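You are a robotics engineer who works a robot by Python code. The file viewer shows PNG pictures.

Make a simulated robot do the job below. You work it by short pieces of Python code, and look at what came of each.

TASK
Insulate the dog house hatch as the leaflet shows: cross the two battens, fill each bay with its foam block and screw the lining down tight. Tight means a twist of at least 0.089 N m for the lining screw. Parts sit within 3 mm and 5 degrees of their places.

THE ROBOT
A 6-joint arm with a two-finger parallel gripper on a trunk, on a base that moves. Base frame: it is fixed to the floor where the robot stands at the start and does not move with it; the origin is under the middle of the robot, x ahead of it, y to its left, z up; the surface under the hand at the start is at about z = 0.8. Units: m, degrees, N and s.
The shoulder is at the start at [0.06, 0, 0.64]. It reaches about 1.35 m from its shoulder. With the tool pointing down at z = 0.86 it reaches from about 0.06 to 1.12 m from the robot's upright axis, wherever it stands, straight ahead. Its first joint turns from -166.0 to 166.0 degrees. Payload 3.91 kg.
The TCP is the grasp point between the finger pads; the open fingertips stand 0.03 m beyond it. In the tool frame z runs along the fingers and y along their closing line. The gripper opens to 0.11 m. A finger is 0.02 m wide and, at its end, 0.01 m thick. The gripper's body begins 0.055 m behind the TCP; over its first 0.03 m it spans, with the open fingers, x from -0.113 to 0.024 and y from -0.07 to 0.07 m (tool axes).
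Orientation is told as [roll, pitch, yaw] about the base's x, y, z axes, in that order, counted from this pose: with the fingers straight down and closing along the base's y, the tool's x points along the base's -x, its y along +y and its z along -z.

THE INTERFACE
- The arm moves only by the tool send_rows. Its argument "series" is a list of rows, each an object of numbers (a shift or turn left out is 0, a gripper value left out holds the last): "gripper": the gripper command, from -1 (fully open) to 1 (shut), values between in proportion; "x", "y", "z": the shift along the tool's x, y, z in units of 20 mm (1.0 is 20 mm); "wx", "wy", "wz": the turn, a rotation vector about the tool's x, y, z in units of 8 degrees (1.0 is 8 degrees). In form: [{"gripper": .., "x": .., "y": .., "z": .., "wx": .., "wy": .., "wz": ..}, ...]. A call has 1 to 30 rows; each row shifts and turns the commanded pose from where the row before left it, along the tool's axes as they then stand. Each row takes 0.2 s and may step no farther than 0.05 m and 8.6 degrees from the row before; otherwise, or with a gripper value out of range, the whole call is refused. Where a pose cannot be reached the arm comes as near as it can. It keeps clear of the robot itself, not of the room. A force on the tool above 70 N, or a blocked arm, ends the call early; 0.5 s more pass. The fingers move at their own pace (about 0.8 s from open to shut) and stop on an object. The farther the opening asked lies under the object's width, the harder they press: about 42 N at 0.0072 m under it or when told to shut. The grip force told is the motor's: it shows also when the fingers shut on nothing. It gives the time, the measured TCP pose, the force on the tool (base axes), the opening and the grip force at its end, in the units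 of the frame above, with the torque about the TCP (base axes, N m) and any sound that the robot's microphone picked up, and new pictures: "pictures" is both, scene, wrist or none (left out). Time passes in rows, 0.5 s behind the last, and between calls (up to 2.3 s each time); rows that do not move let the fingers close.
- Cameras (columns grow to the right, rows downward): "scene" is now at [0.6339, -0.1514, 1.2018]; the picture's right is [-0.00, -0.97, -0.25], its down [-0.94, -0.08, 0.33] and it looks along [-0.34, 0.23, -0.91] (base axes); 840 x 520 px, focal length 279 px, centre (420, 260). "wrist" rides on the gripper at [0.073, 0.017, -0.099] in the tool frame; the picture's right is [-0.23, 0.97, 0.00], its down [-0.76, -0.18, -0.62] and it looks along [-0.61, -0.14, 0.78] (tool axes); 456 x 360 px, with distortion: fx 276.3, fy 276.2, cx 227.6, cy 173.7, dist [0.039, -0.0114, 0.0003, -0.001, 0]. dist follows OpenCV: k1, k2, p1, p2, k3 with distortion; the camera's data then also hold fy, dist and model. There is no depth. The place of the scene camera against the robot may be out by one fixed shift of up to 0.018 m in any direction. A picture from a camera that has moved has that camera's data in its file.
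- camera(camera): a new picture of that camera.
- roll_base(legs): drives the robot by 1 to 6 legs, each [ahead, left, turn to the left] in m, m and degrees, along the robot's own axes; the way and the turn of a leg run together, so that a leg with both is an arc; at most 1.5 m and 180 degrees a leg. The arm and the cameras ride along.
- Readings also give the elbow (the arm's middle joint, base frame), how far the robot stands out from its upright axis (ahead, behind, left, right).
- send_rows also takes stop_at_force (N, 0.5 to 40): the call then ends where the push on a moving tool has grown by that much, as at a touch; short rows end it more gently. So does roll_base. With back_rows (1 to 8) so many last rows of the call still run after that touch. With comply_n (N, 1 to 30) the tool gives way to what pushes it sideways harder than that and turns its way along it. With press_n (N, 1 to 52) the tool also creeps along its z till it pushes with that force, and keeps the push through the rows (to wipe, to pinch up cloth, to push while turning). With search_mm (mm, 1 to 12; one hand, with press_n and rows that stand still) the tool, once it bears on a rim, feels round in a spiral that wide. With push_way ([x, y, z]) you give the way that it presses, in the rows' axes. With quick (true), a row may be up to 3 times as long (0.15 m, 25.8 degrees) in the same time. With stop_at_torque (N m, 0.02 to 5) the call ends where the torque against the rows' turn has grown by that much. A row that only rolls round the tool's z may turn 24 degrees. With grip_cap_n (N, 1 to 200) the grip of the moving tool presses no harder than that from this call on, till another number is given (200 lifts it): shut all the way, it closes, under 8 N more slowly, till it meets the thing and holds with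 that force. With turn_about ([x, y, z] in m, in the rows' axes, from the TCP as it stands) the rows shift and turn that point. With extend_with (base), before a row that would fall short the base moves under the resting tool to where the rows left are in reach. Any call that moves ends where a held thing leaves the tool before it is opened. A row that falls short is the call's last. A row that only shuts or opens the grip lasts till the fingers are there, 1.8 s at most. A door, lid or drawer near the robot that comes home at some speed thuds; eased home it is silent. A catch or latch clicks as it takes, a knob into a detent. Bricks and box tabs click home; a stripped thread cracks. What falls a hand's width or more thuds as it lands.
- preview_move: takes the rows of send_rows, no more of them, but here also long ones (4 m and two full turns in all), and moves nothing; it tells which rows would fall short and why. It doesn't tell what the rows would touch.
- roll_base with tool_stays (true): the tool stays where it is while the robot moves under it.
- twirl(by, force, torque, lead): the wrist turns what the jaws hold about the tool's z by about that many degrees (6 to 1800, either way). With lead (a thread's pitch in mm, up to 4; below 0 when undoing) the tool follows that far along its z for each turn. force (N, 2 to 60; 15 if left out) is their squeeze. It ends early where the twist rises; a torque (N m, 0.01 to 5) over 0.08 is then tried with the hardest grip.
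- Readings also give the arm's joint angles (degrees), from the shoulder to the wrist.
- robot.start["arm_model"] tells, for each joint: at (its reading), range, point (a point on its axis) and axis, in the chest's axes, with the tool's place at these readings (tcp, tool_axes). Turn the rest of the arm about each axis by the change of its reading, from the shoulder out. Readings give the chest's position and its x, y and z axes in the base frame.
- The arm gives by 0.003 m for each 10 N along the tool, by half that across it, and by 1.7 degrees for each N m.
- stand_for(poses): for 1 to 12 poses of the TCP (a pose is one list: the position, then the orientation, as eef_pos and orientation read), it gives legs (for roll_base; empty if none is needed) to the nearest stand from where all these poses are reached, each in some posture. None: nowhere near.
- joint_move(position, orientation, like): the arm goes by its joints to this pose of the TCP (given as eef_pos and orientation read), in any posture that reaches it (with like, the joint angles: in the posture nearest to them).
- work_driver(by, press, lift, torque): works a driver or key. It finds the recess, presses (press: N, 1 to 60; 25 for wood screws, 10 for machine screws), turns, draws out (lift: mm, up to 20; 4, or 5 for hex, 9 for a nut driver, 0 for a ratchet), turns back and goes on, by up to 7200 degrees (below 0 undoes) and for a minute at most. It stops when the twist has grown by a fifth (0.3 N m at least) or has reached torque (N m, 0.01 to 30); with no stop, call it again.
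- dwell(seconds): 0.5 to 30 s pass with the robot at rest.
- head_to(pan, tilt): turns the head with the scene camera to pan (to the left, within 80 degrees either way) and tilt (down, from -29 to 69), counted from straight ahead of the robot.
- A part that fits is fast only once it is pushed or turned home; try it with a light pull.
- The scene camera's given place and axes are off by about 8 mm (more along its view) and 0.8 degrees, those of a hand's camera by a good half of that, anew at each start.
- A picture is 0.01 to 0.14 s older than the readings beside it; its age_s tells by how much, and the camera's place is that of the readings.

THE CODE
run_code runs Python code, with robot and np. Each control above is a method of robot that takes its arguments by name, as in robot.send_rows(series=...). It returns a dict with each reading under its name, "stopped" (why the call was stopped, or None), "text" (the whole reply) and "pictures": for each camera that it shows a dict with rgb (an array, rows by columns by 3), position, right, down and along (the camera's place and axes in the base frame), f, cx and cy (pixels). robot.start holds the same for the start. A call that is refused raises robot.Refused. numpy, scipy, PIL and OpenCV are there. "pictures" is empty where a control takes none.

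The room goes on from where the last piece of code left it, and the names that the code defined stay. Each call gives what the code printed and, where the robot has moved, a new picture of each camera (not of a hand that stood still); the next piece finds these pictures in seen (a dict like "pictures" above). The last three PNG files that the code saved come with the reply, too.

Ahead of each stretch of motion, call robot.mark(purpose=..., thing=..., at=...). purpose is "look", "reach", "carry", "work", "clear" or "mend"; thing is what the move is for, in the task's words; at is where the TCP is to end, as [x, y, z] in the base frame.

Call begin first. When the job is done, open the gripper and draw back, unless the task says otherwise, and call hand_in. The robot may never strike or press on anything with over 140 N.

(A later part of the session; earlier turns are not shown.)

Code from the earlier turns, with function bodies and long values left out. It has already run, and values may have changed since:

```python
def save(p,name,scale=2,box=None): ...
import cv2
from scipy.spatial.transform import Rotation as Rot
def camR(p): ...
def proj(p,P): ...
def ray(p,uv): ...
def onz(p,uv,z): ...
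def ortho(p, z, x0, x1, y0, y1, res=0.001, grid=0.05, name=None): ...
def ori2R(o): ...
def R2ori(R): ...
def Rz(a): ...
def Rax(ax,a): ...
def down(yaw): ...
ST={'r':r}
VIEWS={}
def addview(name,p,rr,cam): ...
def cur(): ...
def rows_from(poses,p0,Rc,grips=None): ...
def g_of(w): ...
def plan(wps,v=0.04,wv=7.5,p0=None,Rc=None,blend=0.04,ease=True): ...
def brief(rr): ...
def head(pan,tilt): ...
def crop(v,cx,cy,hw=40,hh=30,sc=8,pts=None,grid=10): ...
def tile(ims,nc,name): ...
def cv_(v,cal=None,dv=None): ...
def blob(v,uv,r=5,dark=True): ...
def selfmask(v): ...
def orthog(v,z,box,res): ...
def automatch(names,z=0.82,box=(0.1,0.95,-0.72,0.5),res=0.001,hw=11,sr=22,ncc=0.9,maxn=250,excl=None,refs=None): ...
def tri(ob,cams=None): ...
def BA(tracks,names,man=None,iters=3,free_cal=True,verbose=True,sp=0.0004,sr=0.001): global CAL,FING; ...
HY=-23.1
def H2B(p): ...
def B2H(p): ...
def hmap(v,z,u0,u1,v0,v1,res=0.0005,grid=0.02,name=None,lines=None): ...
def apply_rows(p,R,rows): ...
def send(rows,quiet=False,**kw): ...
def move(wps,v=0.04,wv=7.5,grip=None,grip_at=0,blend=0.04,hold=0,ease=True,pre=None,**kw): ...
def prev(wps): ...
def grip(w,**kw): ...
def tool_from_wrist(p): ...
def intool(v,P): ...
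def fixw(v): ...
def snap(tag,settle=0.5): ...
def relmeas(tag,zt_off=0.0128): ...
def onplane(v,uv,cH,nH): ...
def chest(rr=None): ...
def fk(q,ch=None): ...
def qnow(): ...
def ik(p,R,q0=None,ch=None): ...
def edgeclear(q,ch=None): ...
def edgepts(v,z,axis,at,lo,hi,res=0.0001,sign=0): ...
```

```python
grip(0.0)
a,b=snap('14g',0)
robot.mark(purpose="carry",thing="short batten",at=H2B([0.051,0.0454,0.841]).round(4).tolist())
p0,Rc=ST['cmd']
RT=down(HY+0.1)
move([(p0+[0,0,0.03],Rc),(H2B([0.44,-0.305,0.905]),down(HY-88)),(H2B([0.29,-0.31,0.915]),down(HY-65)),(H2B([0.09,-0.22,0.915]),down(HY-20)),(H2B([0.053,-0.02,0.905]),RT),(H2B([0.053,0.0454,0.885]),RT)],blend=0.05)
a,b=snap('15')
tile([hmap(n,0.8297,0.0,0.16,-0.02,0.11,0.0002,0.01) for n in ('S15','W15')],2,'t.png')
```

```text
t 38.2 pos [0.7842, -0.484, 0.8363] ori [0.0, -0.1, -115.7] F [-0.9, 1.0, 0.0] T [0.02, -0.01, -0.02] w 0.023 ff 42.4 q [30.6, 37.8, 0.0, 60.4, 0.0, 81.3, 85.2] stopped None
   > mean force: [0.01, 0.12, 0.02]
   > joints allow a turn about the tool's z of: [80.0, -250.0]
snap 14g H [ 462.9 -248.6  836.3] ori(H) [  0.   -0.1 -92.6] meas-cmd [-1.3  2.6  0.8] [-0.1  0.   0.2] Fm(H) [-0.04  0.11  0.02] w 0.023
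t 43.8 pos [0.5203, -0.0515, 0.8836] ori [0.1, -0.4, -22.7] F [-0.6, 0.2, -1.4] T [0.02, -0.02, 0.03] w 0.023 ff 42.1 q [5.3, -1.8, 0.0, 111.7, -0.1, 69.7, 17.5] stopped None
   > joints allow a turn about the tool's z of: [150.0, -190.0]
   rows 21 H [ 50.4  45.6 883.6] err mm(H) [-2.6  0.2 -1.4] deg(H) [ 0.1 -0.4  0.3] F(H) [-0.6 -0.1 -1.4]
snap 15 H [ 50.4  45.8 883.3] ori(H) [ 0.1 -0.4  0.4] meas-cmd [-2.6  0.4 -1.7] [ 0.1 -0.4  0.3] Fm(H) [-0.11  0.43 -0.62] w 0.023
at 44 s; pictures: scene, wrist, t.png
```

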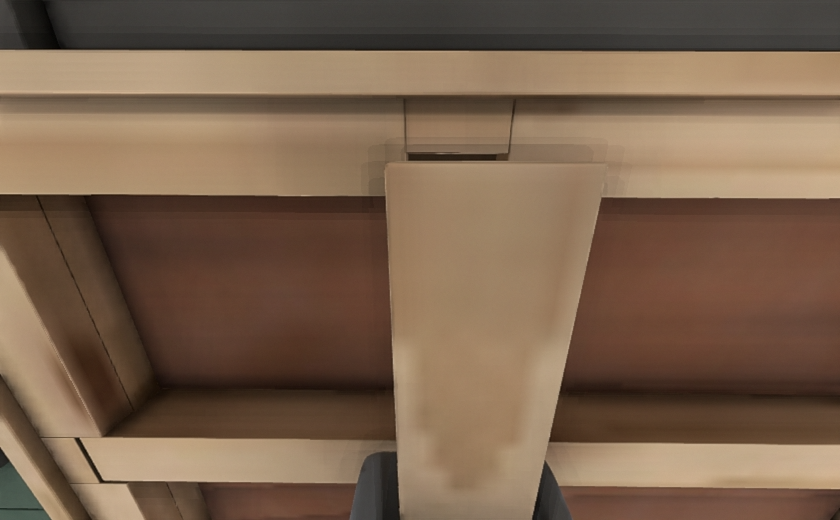

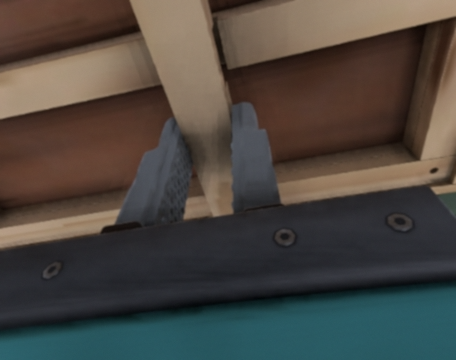

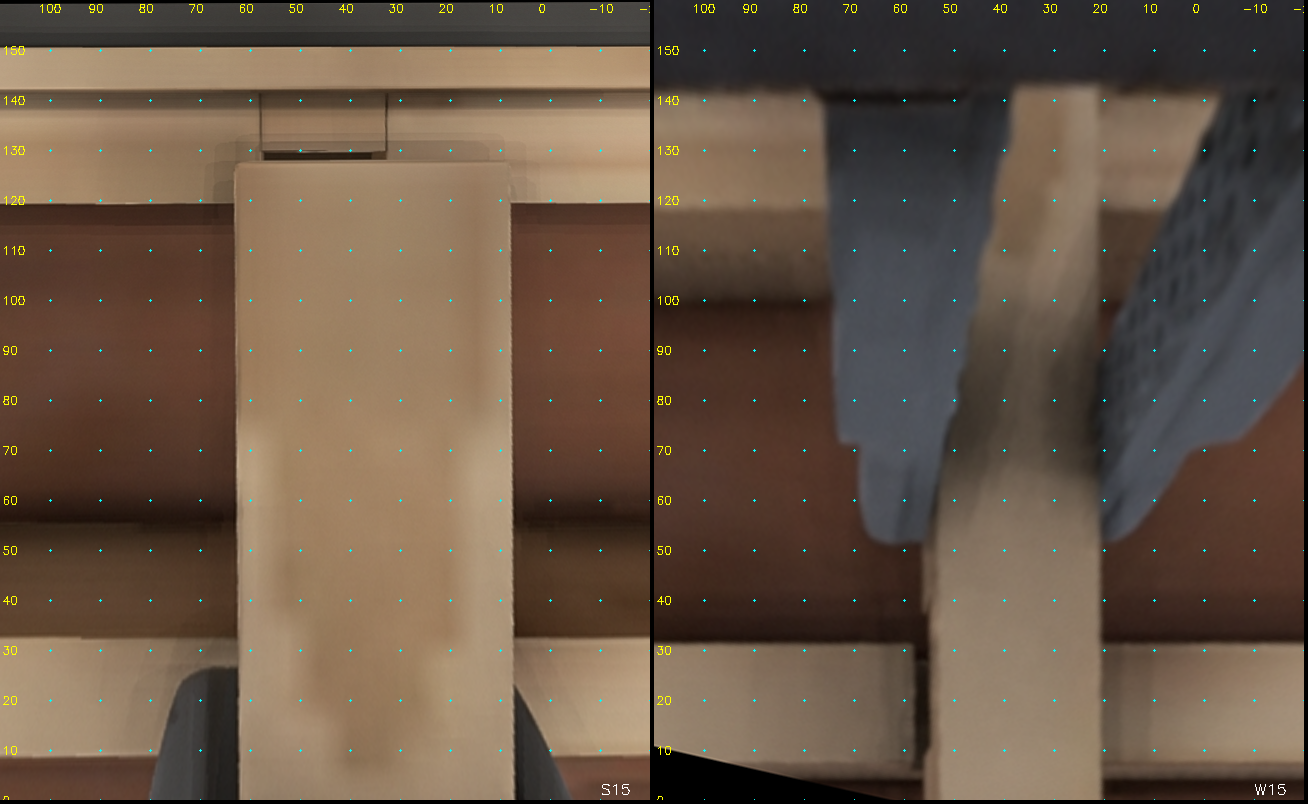

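```python
zt=cur()[0][2]-0.0128
for at in (0.125,0.11,0.09,0.075): print('S',at,edgepts('S15',zt,1,at,0.028,0.038),edgepts('S15',zt,1,at,0.053,0.062))
for at in (0.03,0.02,0.01,0.0): print('W',at,edgepts('W15',zt,1,at,0.028,0.038),edgepts('W15',zt,1,at,0.053,0.062))
print('end',edgepts('S15',zt,0,0.04,0.122,0.1293,sign=-1),edgepts('S15',zt,0,0.055,0.122,0.132,sign=-1))
print((B2H(onz(cv_('S15'),[[386,164],[606,163]],zt))*1000).round(1),(B2H(onz(cv_('S15'),[[407,152.5],[509,153],[404,98],[515,99]],0.8297))*1000).round(1))
print('frame far edge',[edgepts('S15',0.8297,0,at,0.115,0.124,sign=1) for at in (0.15,0.1,0.0,-0.03)])
print('long far edge',[edgepts('S15',0.8297,0,at,0.028,0.036,sign=-1) for at in (0.15,0.1,-0.01,-0.06)])
tile([hmap(n,zt,-0.02,0.14,0.01,0.08,0.0002,0.01) for n in ('S15','W15')],2,'t.png')
```

```text
S 0.125 33.58 57.98
S 0.11 33.5 57.77
S 0.09 33.38 57.59
S 0.075 33.27 57.49
W 0.03 33.94 59.87
W 0.02 33.9 58.83
W 0.01 33.9 58.77
W 0.0 33.84 59.61
end 127.95 128.07
[[127.7  57.7 870.5]
 [128.   33.9 870.5]] [[129.8  57.5 829.7]
 [129.8  32.6 829.7]
 [141.5  58.1 829.7]
 [141.4  32.6 829.7]]
frame far edge [119.23, 119.36, 119.48, 119.56]
long far edge [32.34, 32.65, 32.39, 32.74]
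at 44 s; pictures: t.png
```

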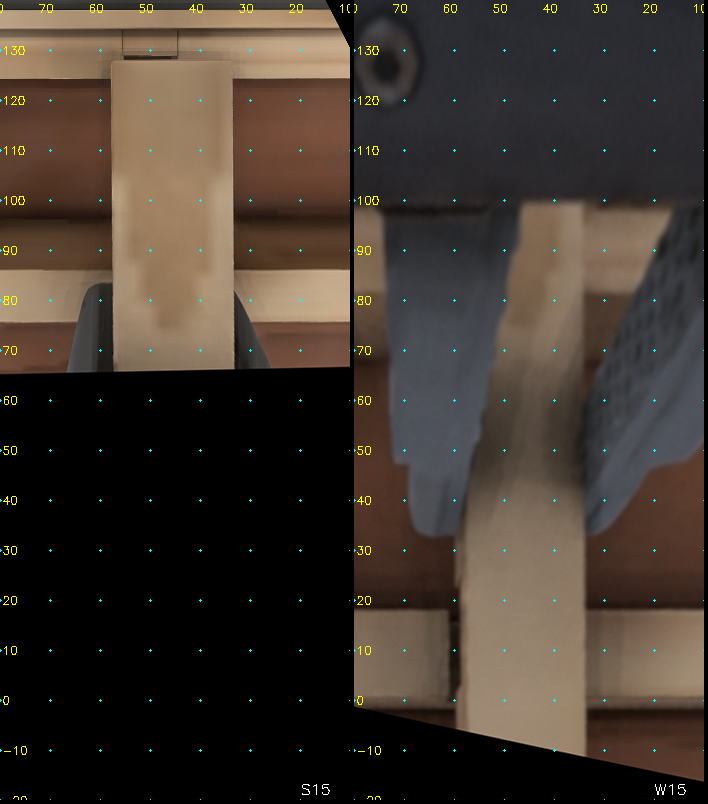

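```python
RT=Rz(HY)@Rax([0,1,0],0.3)@down(-0.2)
move([(H2B([0.054,0.0451,0.8695]),RT)],v=0.01)
a,b=snap('16')
def chk(tag):
    zt=cur()[0][2]-0.0128; n='S'+tag
    for at in (0.125,0.10,0.075):
        e1,e2=edgepts(n,zt,1,at,0.028,0.038),edgepts(n,zt,1,at,0.053,0.062); print(at,e1,e2,(e1+e2)/2)
    print('end',edgepts(n,zt,0,0.04,0.122,0.132),edgepts(n,zt,0,0.055,0.122,0.132))
    print('frame far edge',[edgepts(n,0.8297,0,at,0.115,0.124,sign=1) for at in (0.11,0.09,0.0,-0.01)])
    tile([hmap(n,0.8297,0.11,0.15,0.01,0.08,0.0001,0.01),hmap(n,zt,0.11,0.15,0.01,0.08,0.0001,0.01)],2,'t.png')
chk('16')
```

```text
t 45.3 pos [0.5212, -0.0526, 0.8687] ori [0.0, 0.2, -23.3] F [0.1, -0.2, -0.5] T [-0.02, -0.02, 0.02] w 0.023 ff 42.2 q [5.4, -1.2, 0.0, 112.7, 0.0, 68.5, 17.9] stopped None
   > joints allow a turn about the tool's z of: [150.0, -190.0]
   rows 3 H [ 51.7  45.  868.7] err mm(H) [-2.3 -0.1 -0.8] deg(H) [ 0.  -0.1 -0. ] F(H) [ 0.2 -0.1 -0.5]
snap 16 H [ 52.1  45.1 868.7] ori(H) [-0.1  0.2 -0. ] meas-cmd [-1.9  0.  -0.8] [-0.1 -0.1  0.2] Fm(H) [ 0.1  -0.19 -0.64] w 0.023
0.125 33.29 56.58 44.935
0.1 33.2 56.59 44.895
0.075 33.11 56.66 44.885
end 128.51 128.59
frame far edge [119.35, 119.3, 119.46, 119.55]
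at 46 s; pictures: scene, wrist, t.png
```

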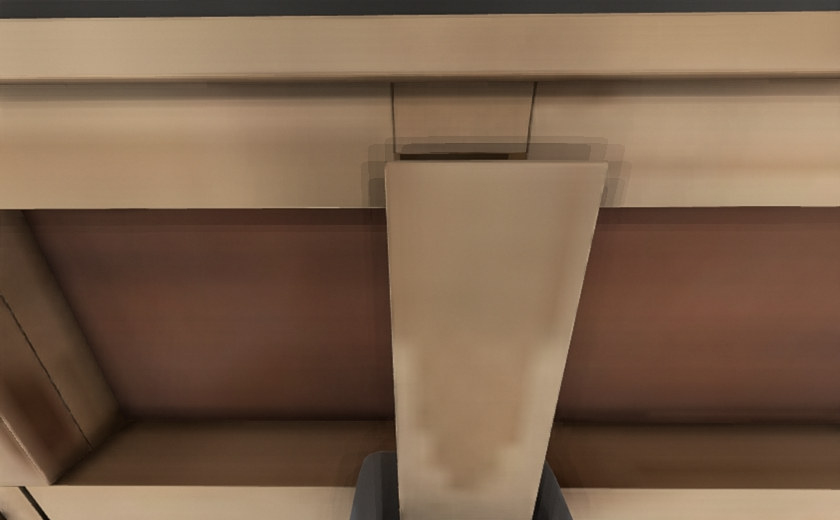

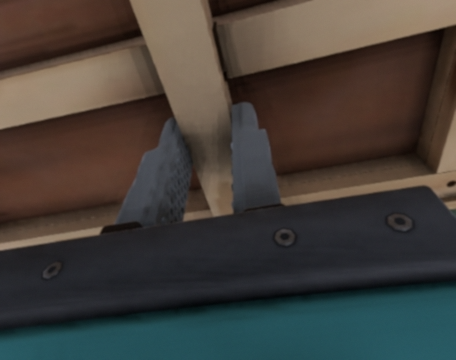

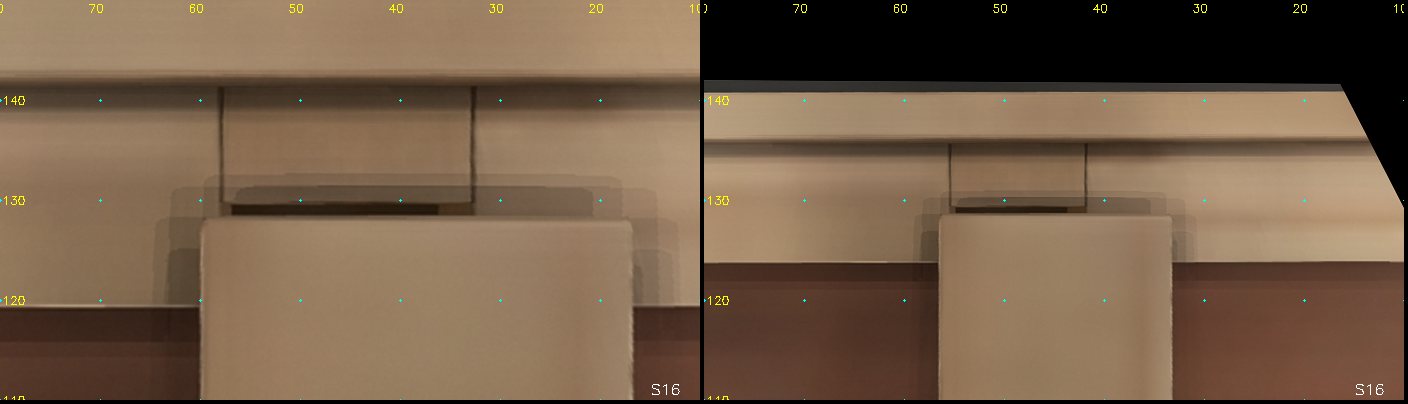

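```python
move([(H2B([0.0542,0.0455,0.865]),RT),(H2B([0.0542,0.0455,0.839]),RT)],v=0.005,stop_at_force=8,blend=0.002)
a,b=snap('17')
```

```text
t 48.0 pos [0.5218, -0.0507, 0.8423] ori [-0.1, 0.2, -23.0] F [-0.6, -1.0, 1.1] T [-0.03, -0.05, 0.03] w 0.023 ff 41.7 q [5.3, -0.4, 0.0, 114.7, 0.0, 65.7, 17.9] stopped stopped in row 8: the force on the tool changed by as much as was asked; the commanded pose now lies on the row's line, as far along as the tool got
   > joints allow a turn about the tool's z of: [150.0, -190.0]
   > stopped in row 8: the force on the tool changed by as much as was asked; the commanded pose now lies on the row's line, as far along as the tool got
   rows 8 H [ 51.5  47.  842.3] err mm(H) [-2.7  1.5  3.3] deg(H) [-0.1 -0.1  0.3] F(H) [-0.2 -1.2  1.1]
snap 17 H [ 51.5  46.4 842.3] ori(H) [ 0.   0.1 -0.2] meas-cmd [ 0.  -0.5  0. ] [ 0.1 -0.1 -0.3] Fm(H) [0.49 0.1  0.57] w 0.023
at 48 s; pictures: scene, wrist
```

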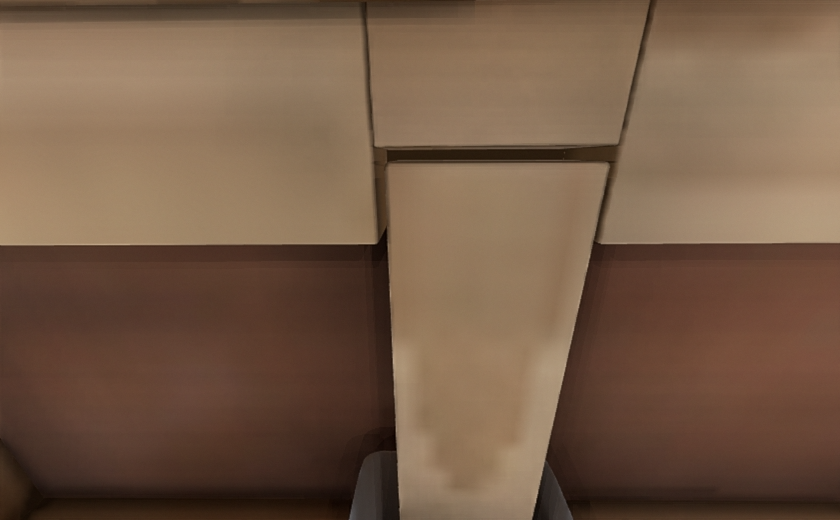

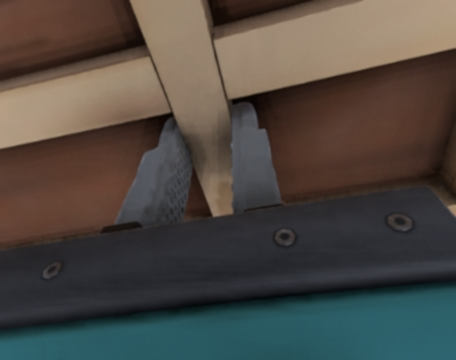

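```python
import re
def send(rows,quiet=False,**kw):
    rr=None
    k=int(np.ceil(len(rows)/30)); m=int(np.ceil(len(rows)/k))
    for i in range(0,len(rows),m):
        part=rows[i:i+m]
        rr=robot.send_rows(series=part,**kw); ST['r']=rr
        c0=ST['cmd']; ST['cmd']=apply_rows(*c0,part)
        if rr['stopped']:
            mm=re.search(r'in row (\d+)',rr['stopped'])
            if mm and "on the row's line" in rr['stopped'] and 'back_rows' not in kw:
                j=int(mm.group(1)); pa,Ra=apply_rows(*c0,part[:j-1]); pb_,Rb=apply_rows(*c0,part[:j]); d=pb_-pa
                ST['cmd']=((pa+d*((cur()[0]-pa)@d)/(d@d)) if d@d>1e-10 else pa, Ra if Rot.from_matrix(Ra.T@Rb).magnitude()<0.003 else cur()[1])
            else: ST['cmd']=cur()
            break
        if any(k_ in kw for k_ in('press_n','comply_n','search_mm')): ST['cmd']=cur()
    if not quiet: brief(rr)
    return rr
def brief(rr):
    print('t',rr['time'],'F',rr['ft_force'],'T',rr['wrist_torque'],'w',rr['gripper_width'],'ff',rr['finger_force'],'q',rr['joint angles'])
    known=('time','eef_pos','orientation','ft_force','wrist_torque','gripper_width','finger_force','joint angles','elbow','robot x, y','stands out','chest','head pan','joints allow')
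    for l in rr['text'].split('\n'):
        if not l.startswith(known): print('   >',l)
ST['cmd']=(H2B([0.0542,0.0455,0.8423]),RT)
robot.mark(purpose="work",thing="short batten",at=H2B([0.0515,0.046,0.842]).round(4).tolist())
move([(H2B([0.054,0.0455,0.836]),RT)],v=0.003)
FO={'F1fl':{'S0':(209,154.5),'S2':(468,253),'S1':(47,402)},'F1fr':{'S0':(225,162),'S2':(480,260),'S1':(66,412)},'F1nr':{'S0':(217,244),'S2':(456,323)},
'F2fl':{'S0':(206,101),'S2':(470,211),'S1':(83,332)},'F2fr':{'S0':(221,109),'S2':(480,216),'S1':(99,340)},'F2nr':{'S0':(209,246),'S2':(444,320)},'F2nl':{'S0':(197,240),'S2':(436,313)},
'F3fl':{'S0':(169,121),'S2':(441,225),'S1':(18,350)},'F3fr':{'S0':(182,127),'S2':(448,229),'S1':(33,358)},'F3nr':{'S0':(181,204),'S2':(432,283)},
'F4fl':{'S0':(93.5,56),'S2':(411.5,189)},'F4fr':{'S0':(110,65),'S2':(418,194)},'F4nr':{'S0':(120,220),'S2':(394.5,291)},
'Lbf':{'S0':(176.5,10),'S2':(457.5,151),'S1':(104,244.5)},'Lbn':{'S0':(172.5,232.5),'S2':(414.5,301)}}
for k,o in FO.items(): print(k,(B2H(tri(o))*1000).round(0))
print(onplane('S2',[[321.5,106],[299,323.5],[462.5,147],[417,304]],B2H(tri(FO['Lbf'])),np.array([0,1,0.])))
```

```text
t 49.3 F [-0.7, -0.5, 15.5] T [0.03, 0.08, -0.03] w 0.023 ff 42.2 q [5.3, -0.3, 0.0, 114.7, 0.0, 65.6, 17.9]
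   rows 4 H [ 51.5  46.4 842.2] err mm(H) [-2.5  0.9  6.2] deg(H) [ 0.  -0.2 -0. ] F(H) [-0.4 -0.7 15.5]
F1fl [ 78. 312. 936.]
F1fr [ 80. 287. 939.]
F1nr [-31. 288. 938.]
F2fl [124. 366. 897.]
F2fr [123. 346. 894.]
F2nr [-75. 342. 899.]
F2nl [-78. 367. 896.]
F3fl [ 80. 419. 898.]
F3fr [ 79. 401. 896.]
F3nr [-34. 403. 893.]
F4fl [124. 482. 934.]
F4fr [120. 467. 928.]
F4nr [-77. 454. 937.]
Lbf [205. 506. 824.]
Lbn [-150.  499.  830.]
[[ 0.2145  0.5058  1.0995]
 [-0.1571  0.5058  1.0999]
 [ 0.215   0.5058  0.8149]
 [-0.1671  0.5058  0.8123]]
at 49 s; pictures: scene, wrist
```

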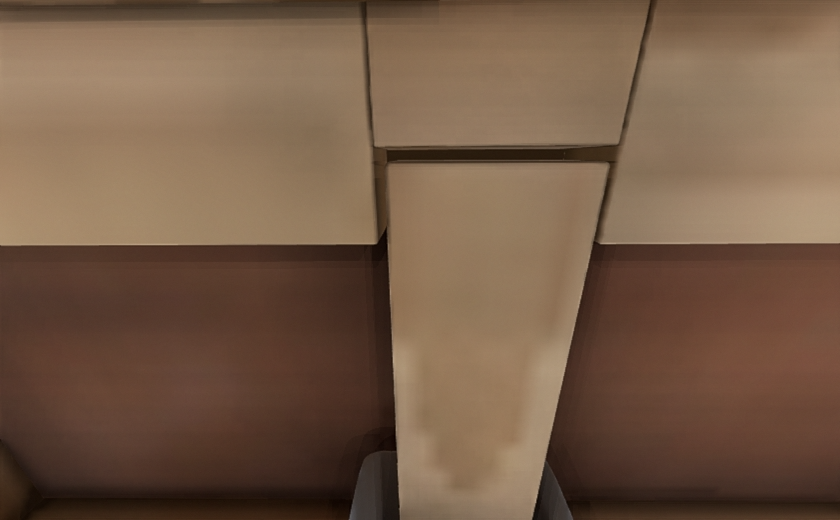

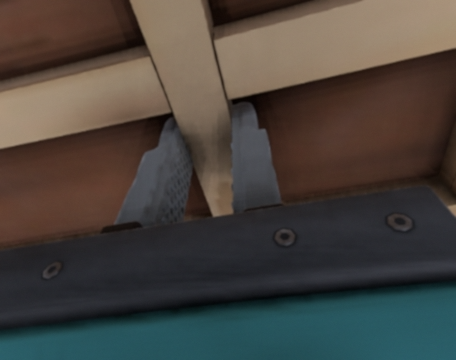

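```python
rr=ST['r']; print(rr['stands out'],rr['eef_pos'],rr['robot x, y, heading'])
def tplane(v,uv,axis,val):
    c=cv_(v); V=VIEWS[v]; o=intool(v,c['position']); d=ray(c,uv)@V['tR']; t=(val-o[axis])/d[:,axis]; return o+d*t[:,None]
print('palm',tplane('W4',[[428,187],[0,245],[455,215]],2,-0.055)*1000)
print('finger',tplane('W4',[[268.7,97.3],[288,96],[300,119],[312,119.5],[345,193]],0,0.0096)*1000)
print('finger open',tplane('W0',[[321.7,85.5],[342,84],[363,106],[380,108],[450,178]],0,0.0096)*1000)
tile([hmap(n,0.0,-1.6,0.4,-0.8,1.6,0.003,0.2) for n in ('S0','S2')],2,'t.png')
```

```text
[0.739, 0.305, 0.305, 0.305] [0.5216, -0.0512, 0.8422] [-0.1034, -0.0043, 0.6]
palm [[ 21.0428  55.7465 -55.    ]
 [ 23.9135 -43.2785 -55.    ]
 [ 10.9096  63.1438 -55.    ]]
finger [[  9.6     31.0083  29.0699]
 [  9.6     39.7216  25.9781]
 [  9.6     40.6953   2.7074]
 [  9.6     44.9011   0.4634]
 [  9.6     44.0231 -41.9427]]
finger open [[  9.6     55.6491  29.6219]
 [  9.6     63.8499  26.5241]
 [  9.6     64.5696   3.0434]
 [  9.6     69.168   -0.9683]
 [  9.6     69.4951 -42.3627]]
at 49 s; pictures: t.png
```

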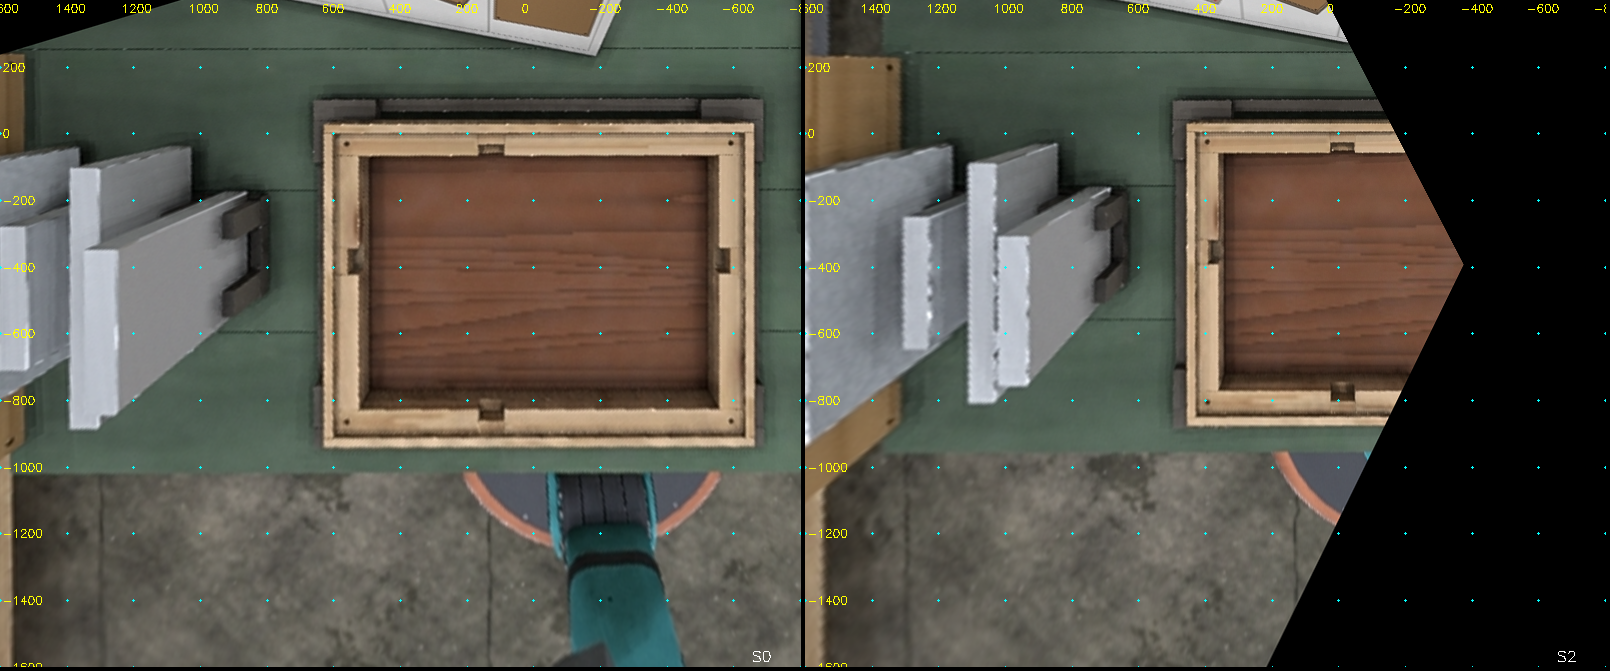

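```python
robot.mark(purpose="clear",thing="short batten",at=H2B([0.054,0.0455,0.90]).round(4).tolist())
send([{'z':-0.25,'gripper':g_of(0.046)},{'x':0.0}],quiet=True)
robot.mark(purpose="reach",thing="foam block 1",at=H2B([0.024,0.30,1.02]).round(4).tolist())
move([(H2B([0.054,0.0455,0.90]),down(HY)),(H2B([0.04,0.14,1.0]),down(HY)),(H2B([0.024,0.30,1.03]),down(HY))],blend=0.05)
a,b=snap('18'); print(ST['r']['stands out'],ST['r']['eef_pos'])
save(a,'s.png',2); save(b,'w.png',2)
```

```text
t 53.2 F [-1.1, -0.3, -0.5] T [0.03, -0.03, -0.04] w 0.0459 ff 0.1 q [-17.3, 5.8, 0.0, 87.5, -0.2, 86.3, 40.1]
   rows 11 H [  19.5  300.2 1031.9] err mm(H) [-4.5  0.2  1.9] deg(H) [-0.1 -0.2  0.3] F(H) [-0.9 -0.7 -0.5]
snap 18 H [  19.5  300.2 1031.9] ori(H) [-0.1 -0.2  0.3] meas-cmd [-4.5  0.2  1.9] [-0.1 -0.2  0.3] Fm(H) [ 0.26  0.22 -0.43] w 0.0459
[0.81, 0.305, 0.305, 0.305] [0.5917, 0.1948, 1.0319]
at 54 s; pictures: scene, wrist, s.png, w.png
```

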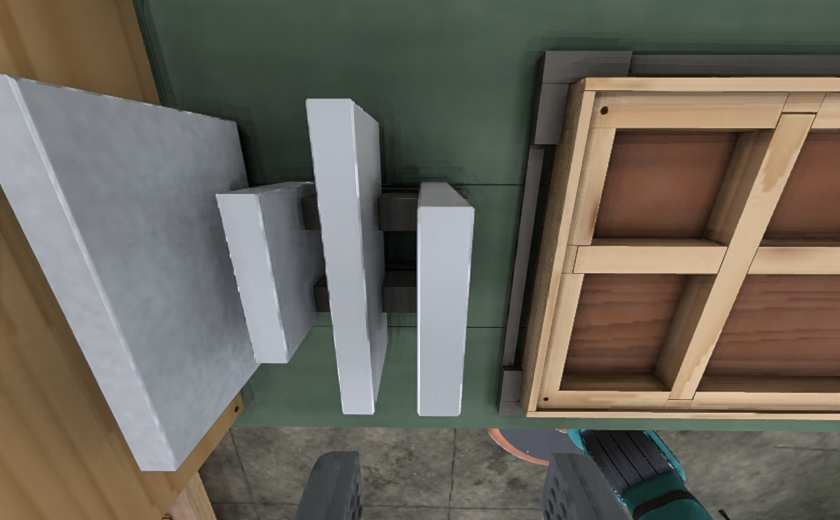

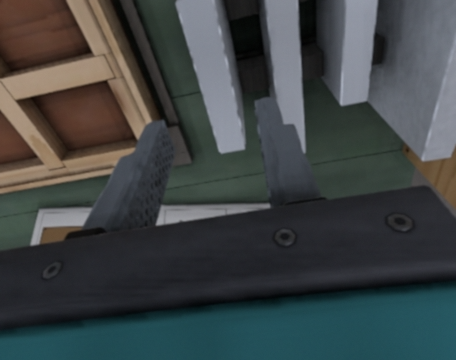

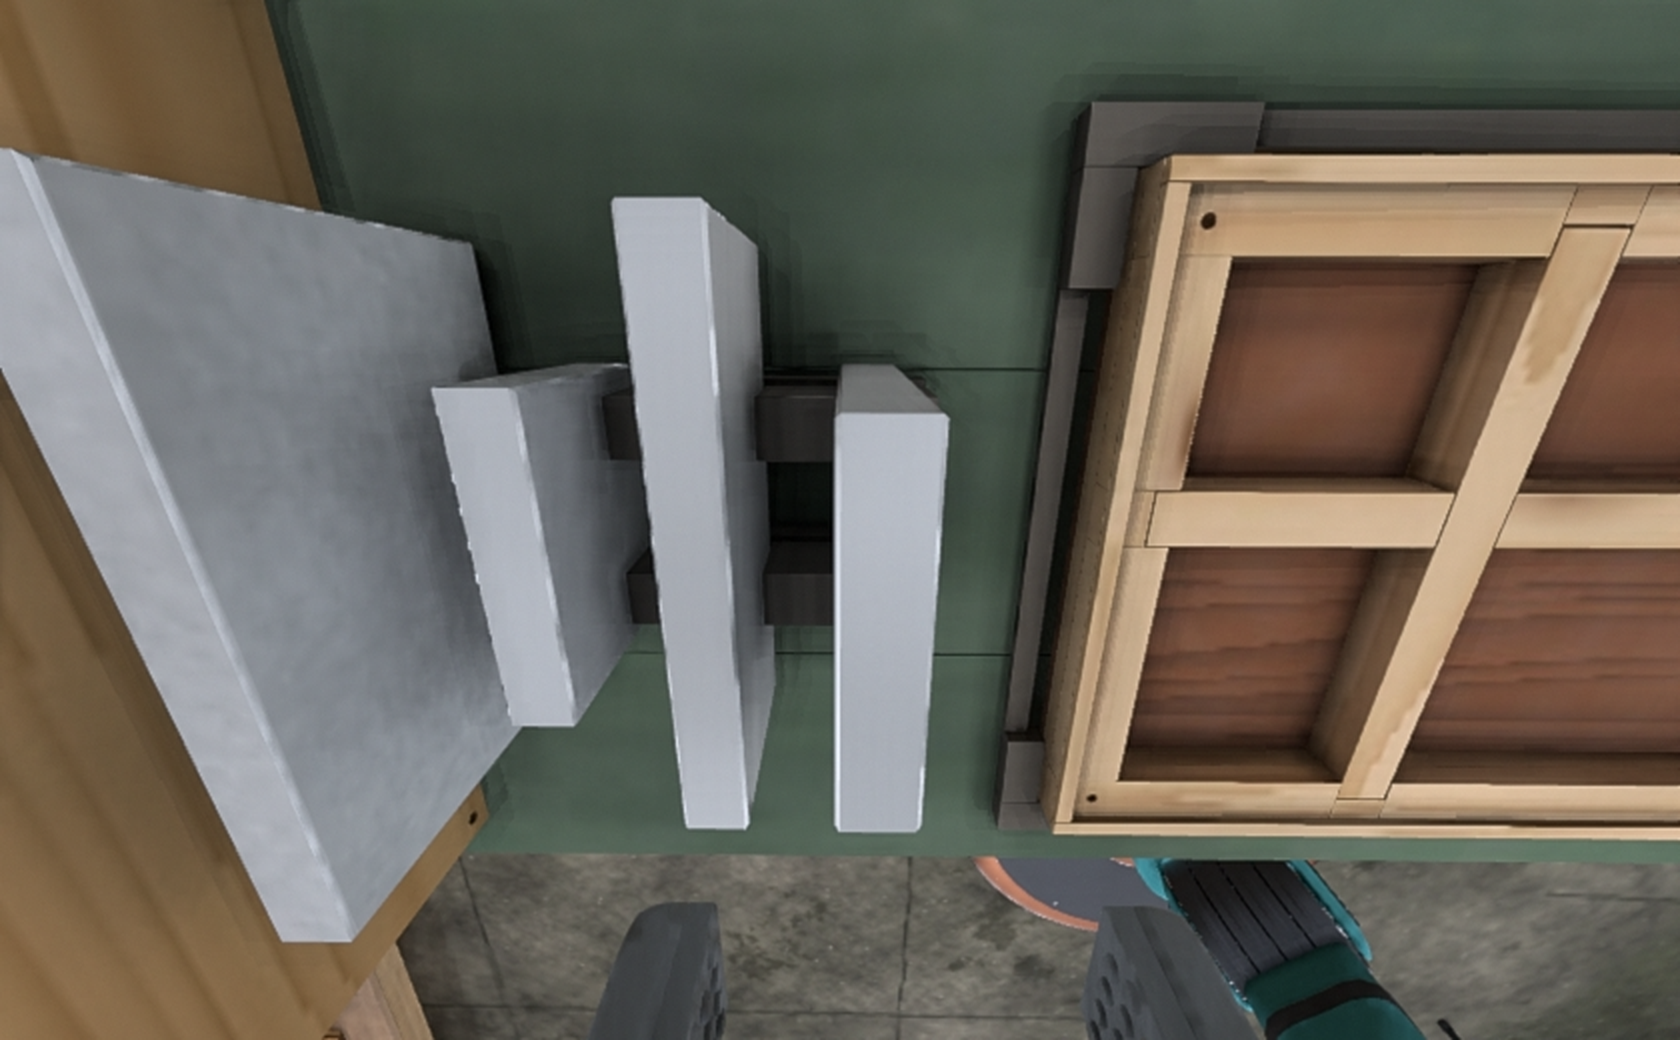

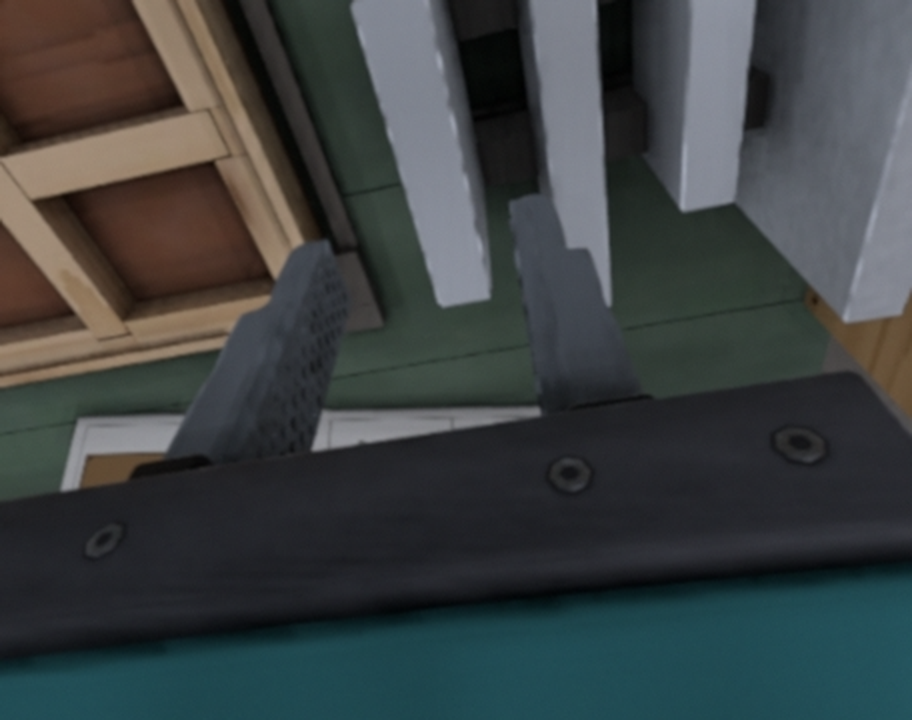

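```python
L=[('S18',418,206),('S18',474,207),('S18',418,415),('S18',460,415),('S18',421,182),('S18',447,182),('S18',306,99),('S18',353,99),('S18',342,414),('S18',374,414),('S18',378,122),('S18',216,194),('S18',258,194),('S18',256,362),('S18',287,362),('S18',8,76),('S18',140,470),('S18',175,470),('S18',236,122),('S18',236,408),('W18',221,152),('W18',245,149),('W18',342,104),('W18',368,101),('W18',423,160),('W18',178,3),('W18',305,150),('W18',406,150)]
tile([crop(n,u,v,14,14,8,grid=5) for n,u,v in L],7,'t.png')
```

```text
at 54 s; pictures: t.png
```

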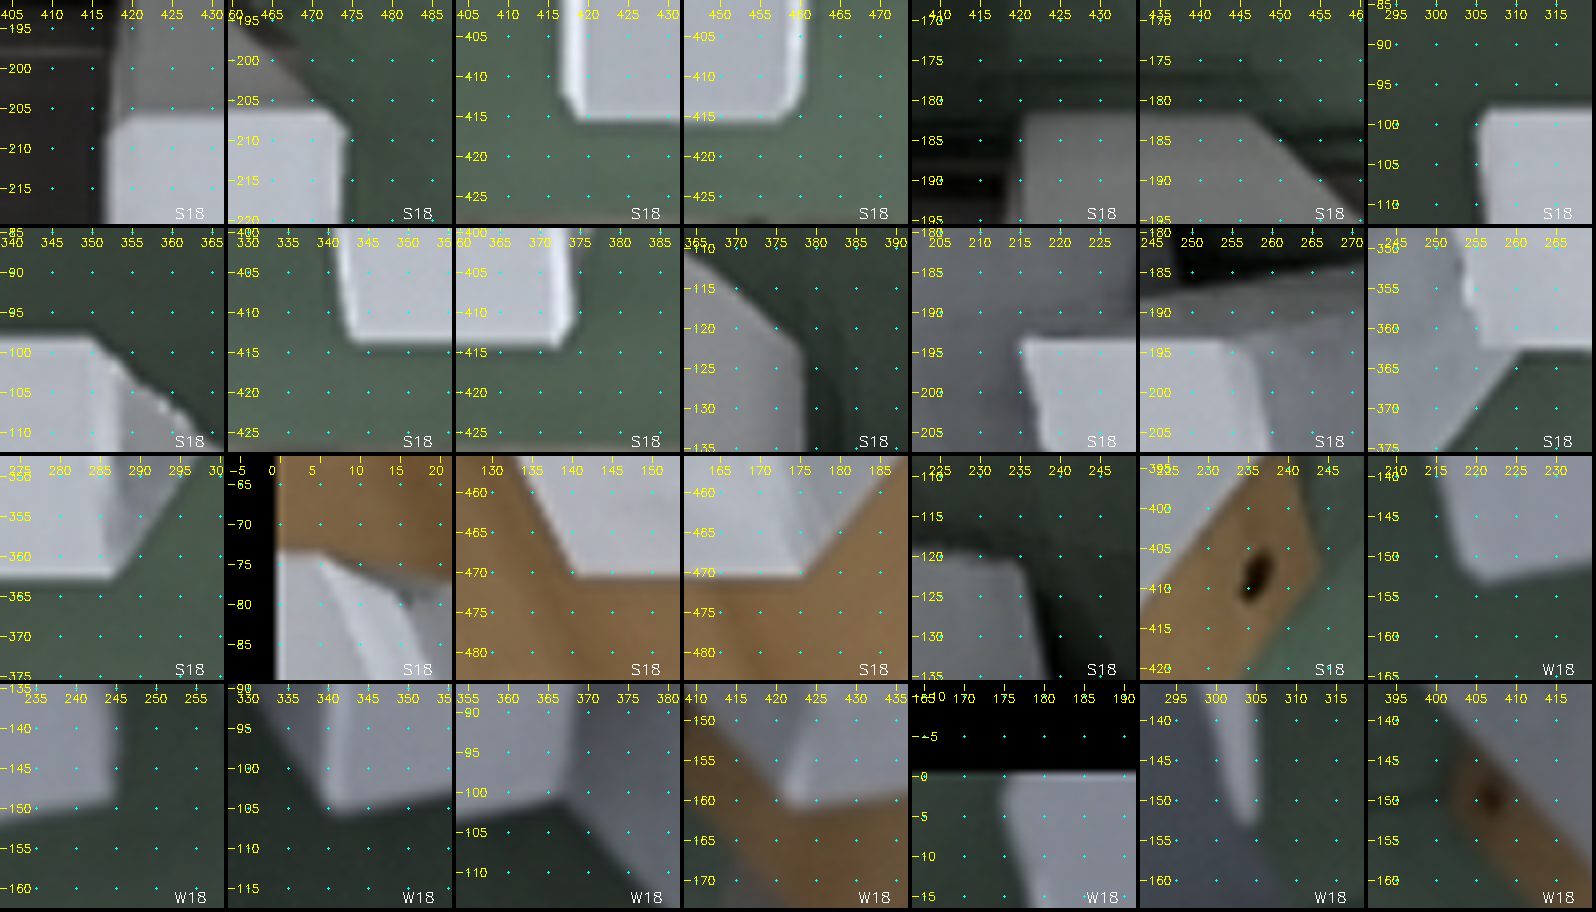

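```python
FO['F1fl'].update({'S18':(417,205.8),'W18':(245.3,149.7)}); FO['F1fr'].update({'S18':(474,206),'W18':(219.3,153.6)}); FO['F1nr'].update({'S18':(460,415.8),'W18':(174.5,1)})
FO['F2fl'].update({'S18':(305,98),'W18':(305.3,153)}); FO['F2fr'].update({'S18':(353,98.3)}); FO['F2nr'].update({'S18':(374,414.3)}); FO['F2nl'].update({'S18':(342.3,413.7)})
FO['F3fl'].update({'S18':(215,193.2),'W18':(367.3,101)}); FO['F3fr'].update({'S18':(256.5,193.5),'W18':(340.5,105.7)}); FO['F3nr'].update({'S18':(287,362.6)})
FO['F4fr'].update({'S18':(8,74),'W18':(422.3,161.3)}); FO['F4nr'].update({'S18':(176,470.5)})
FO['Lbn'].update({'S18':(236,408.7)}); FO['Lbf'].update({'W18':(407,149.8)})
for k,o in FO.items():
    P=tri(o); print(k,(B2H(P)*1000).round(1),{n:(proj(cv_(n),P)[0]-u).round(1).tolist() for n,u in o.items()})
print('F1 top',(B2H(onz(cv_('S18'),[[416.8,205.8],[474.3,206],[417.7,415.6],[460,415.8]],0.9365))*1000).round(1))
print('F1 bottom',onplane('S18',[[420.3,181.7],[446.5,181.8]],[0.0788,0,0],np.array([1.,0,0]))*1000)
print('F2 top',(B2H(onz(cv_('S18'),[[305,98],[353,98.3],[342.3,413.7],[374,414.3]],0.8965))*1000).round(1))
print('F3 top',(B2H(onz(cv_('S18'),[[215,193.2],[256.5,193.5],[255.5,362.6],[287,362.6]],0.8965))*1000).round(1))
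print('F4 top',(B2H(onz(cv_('S18'),[[8,74],[140,470.5],[176,470.5]],0.9365))*1000).round(1))
tile([hmap('S18',0.8295,-0.16,0.16,0.0,0.21,0.0003,0.01),hmap('S18',0.836,-0.16,0.16,0.0,0.21,0.0003,0.01)],2,'t.png')
```

```text
F1fl [ 79.4 309.7 938.7] {'S0': [-0.4, 0.3], 'S2': [0.6, -0.3], 'S1': [-1.1, -0.5], 'S18': [1.9, 0.4], 'W18': [0.1, -0.7]}
F1fr [ 79.6 287.4 937.9] {'S0': [0.1, 0.7], 'S2': [0.2, -0.4], 'S1': [-0.5, -0.4], 'S18': [0.9, -0.1], 'W18': [0.1, -0.3]}
F1nr [-31.1 287.7 938.2] {'S0': [-0.0, 0.4], 'S2': [0.1, 0.1], 'S18': [-0.5, -0.2], 'W18': [0.6, 0.9]}
F2fl [124.6 365.1 897.8] {'S0': [-0.5, -0.1], 'S2': [0.2, 0.4], 'S1': [0.5, -0.1], 'S18': [-0.3, -0.8], 'W18': [0.2, -0.0]}
F2fr [124.4 342.4 898. ] {'S0': [-0.5, -0.6], 'S2': [0.4, 0.4], 'S1': [0.0, 0.3], 'S18': [-1.0, -0.5]}
F2nr [-74.9 341.7 899.4] {'S0': [-0.1, -0.0], 'S2': [-0.1, 0.1], 'S18': [0.2, -0.5]}
F2nl [-76.2 365.  898.4] {'S0': [-0.1, -0.2], 'S2': [0.1, 0.2], 'S18': [-0.2, 0.1]}
F3fl [ 79.5 419.5 898.3] {'S0': [0.3, -0.3], 'S2': [-0.2, 0.1], 'S1': [-0.4, 0.1], 'S18': [-0.9, -0.3], 'W18': [-0.6, -0.3]}
F3fr [ 79.7 397.8 898.5] {'S0': [0.4, 0.1], 'S2': [0.6, 0.6], 'S1': [-0.7, 0.1], 'S18': [-2.2, -0.8], 'W18': [0.4, 0.5]}
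F3nr [-30.9 398.1 897.8] {'S0': [-0.4, -0.4], 'S2': [-0.0, 0.6], 'S18': [-0.0, -1.0]}
F4fl [123.6 482.4 933.6] {'S0': [-0.0, 0.0], 'S2': [0.0, -0.0]}
F4fr [123.5 452.2 938.7] {'S0': [-1.7, -0.2], 'S2': [0.9, -0.3], 'S18': [-2.1, 1.0], 'W18': [-0.5, -0.3]}
F4nr [-75.  451.3 938.9] {'S0': [-0.3, -0.1], 'S2': [0.0, 0.1], 'S18': [0.2, -0.4]}
Lbf [204.8 508.1 822.5] {'S0': [0.4, 0.4], 'S2': [0.1, 0.4], 'S1': [-0.3, -0.6], 'W18': [0.2, 0.2]}
Lbn [-154.7  505.3  825.1] {'S0': [0.3, 0.1], 'S2': [-0.1, -0.2], 'S18': [0.2, 0.2]}
F1 top [[ 79.2 310.6 936.5]
 [ 79.3 287.4 936.5]
 [-33.4 310.  936.5]
 [-33.3 287.1 936.5]]
F1 bottom [[ 78.8    310.0241 801.3892]
 [ 78.8    287.4635 800.8235]]
F2 top [[124.5 365.5 896.5]
 [124.5 342.2 896.5]
 [-78.4 365.6 896.5]
 [-78.6 342.4 896.5]]
F3 top [[ 79.1 420.4 896.5]
 [ 79.1 397.9 896.5]
 [-33.2 420.4 896.5]
 [-32.9 399.  896.5]]
F4 top [[124.3 454.2 936.5]
 [-79.5 476.4 936.5]
 [-79.1 454.7 936.5]]
at 54 s; pictures: t.png
```

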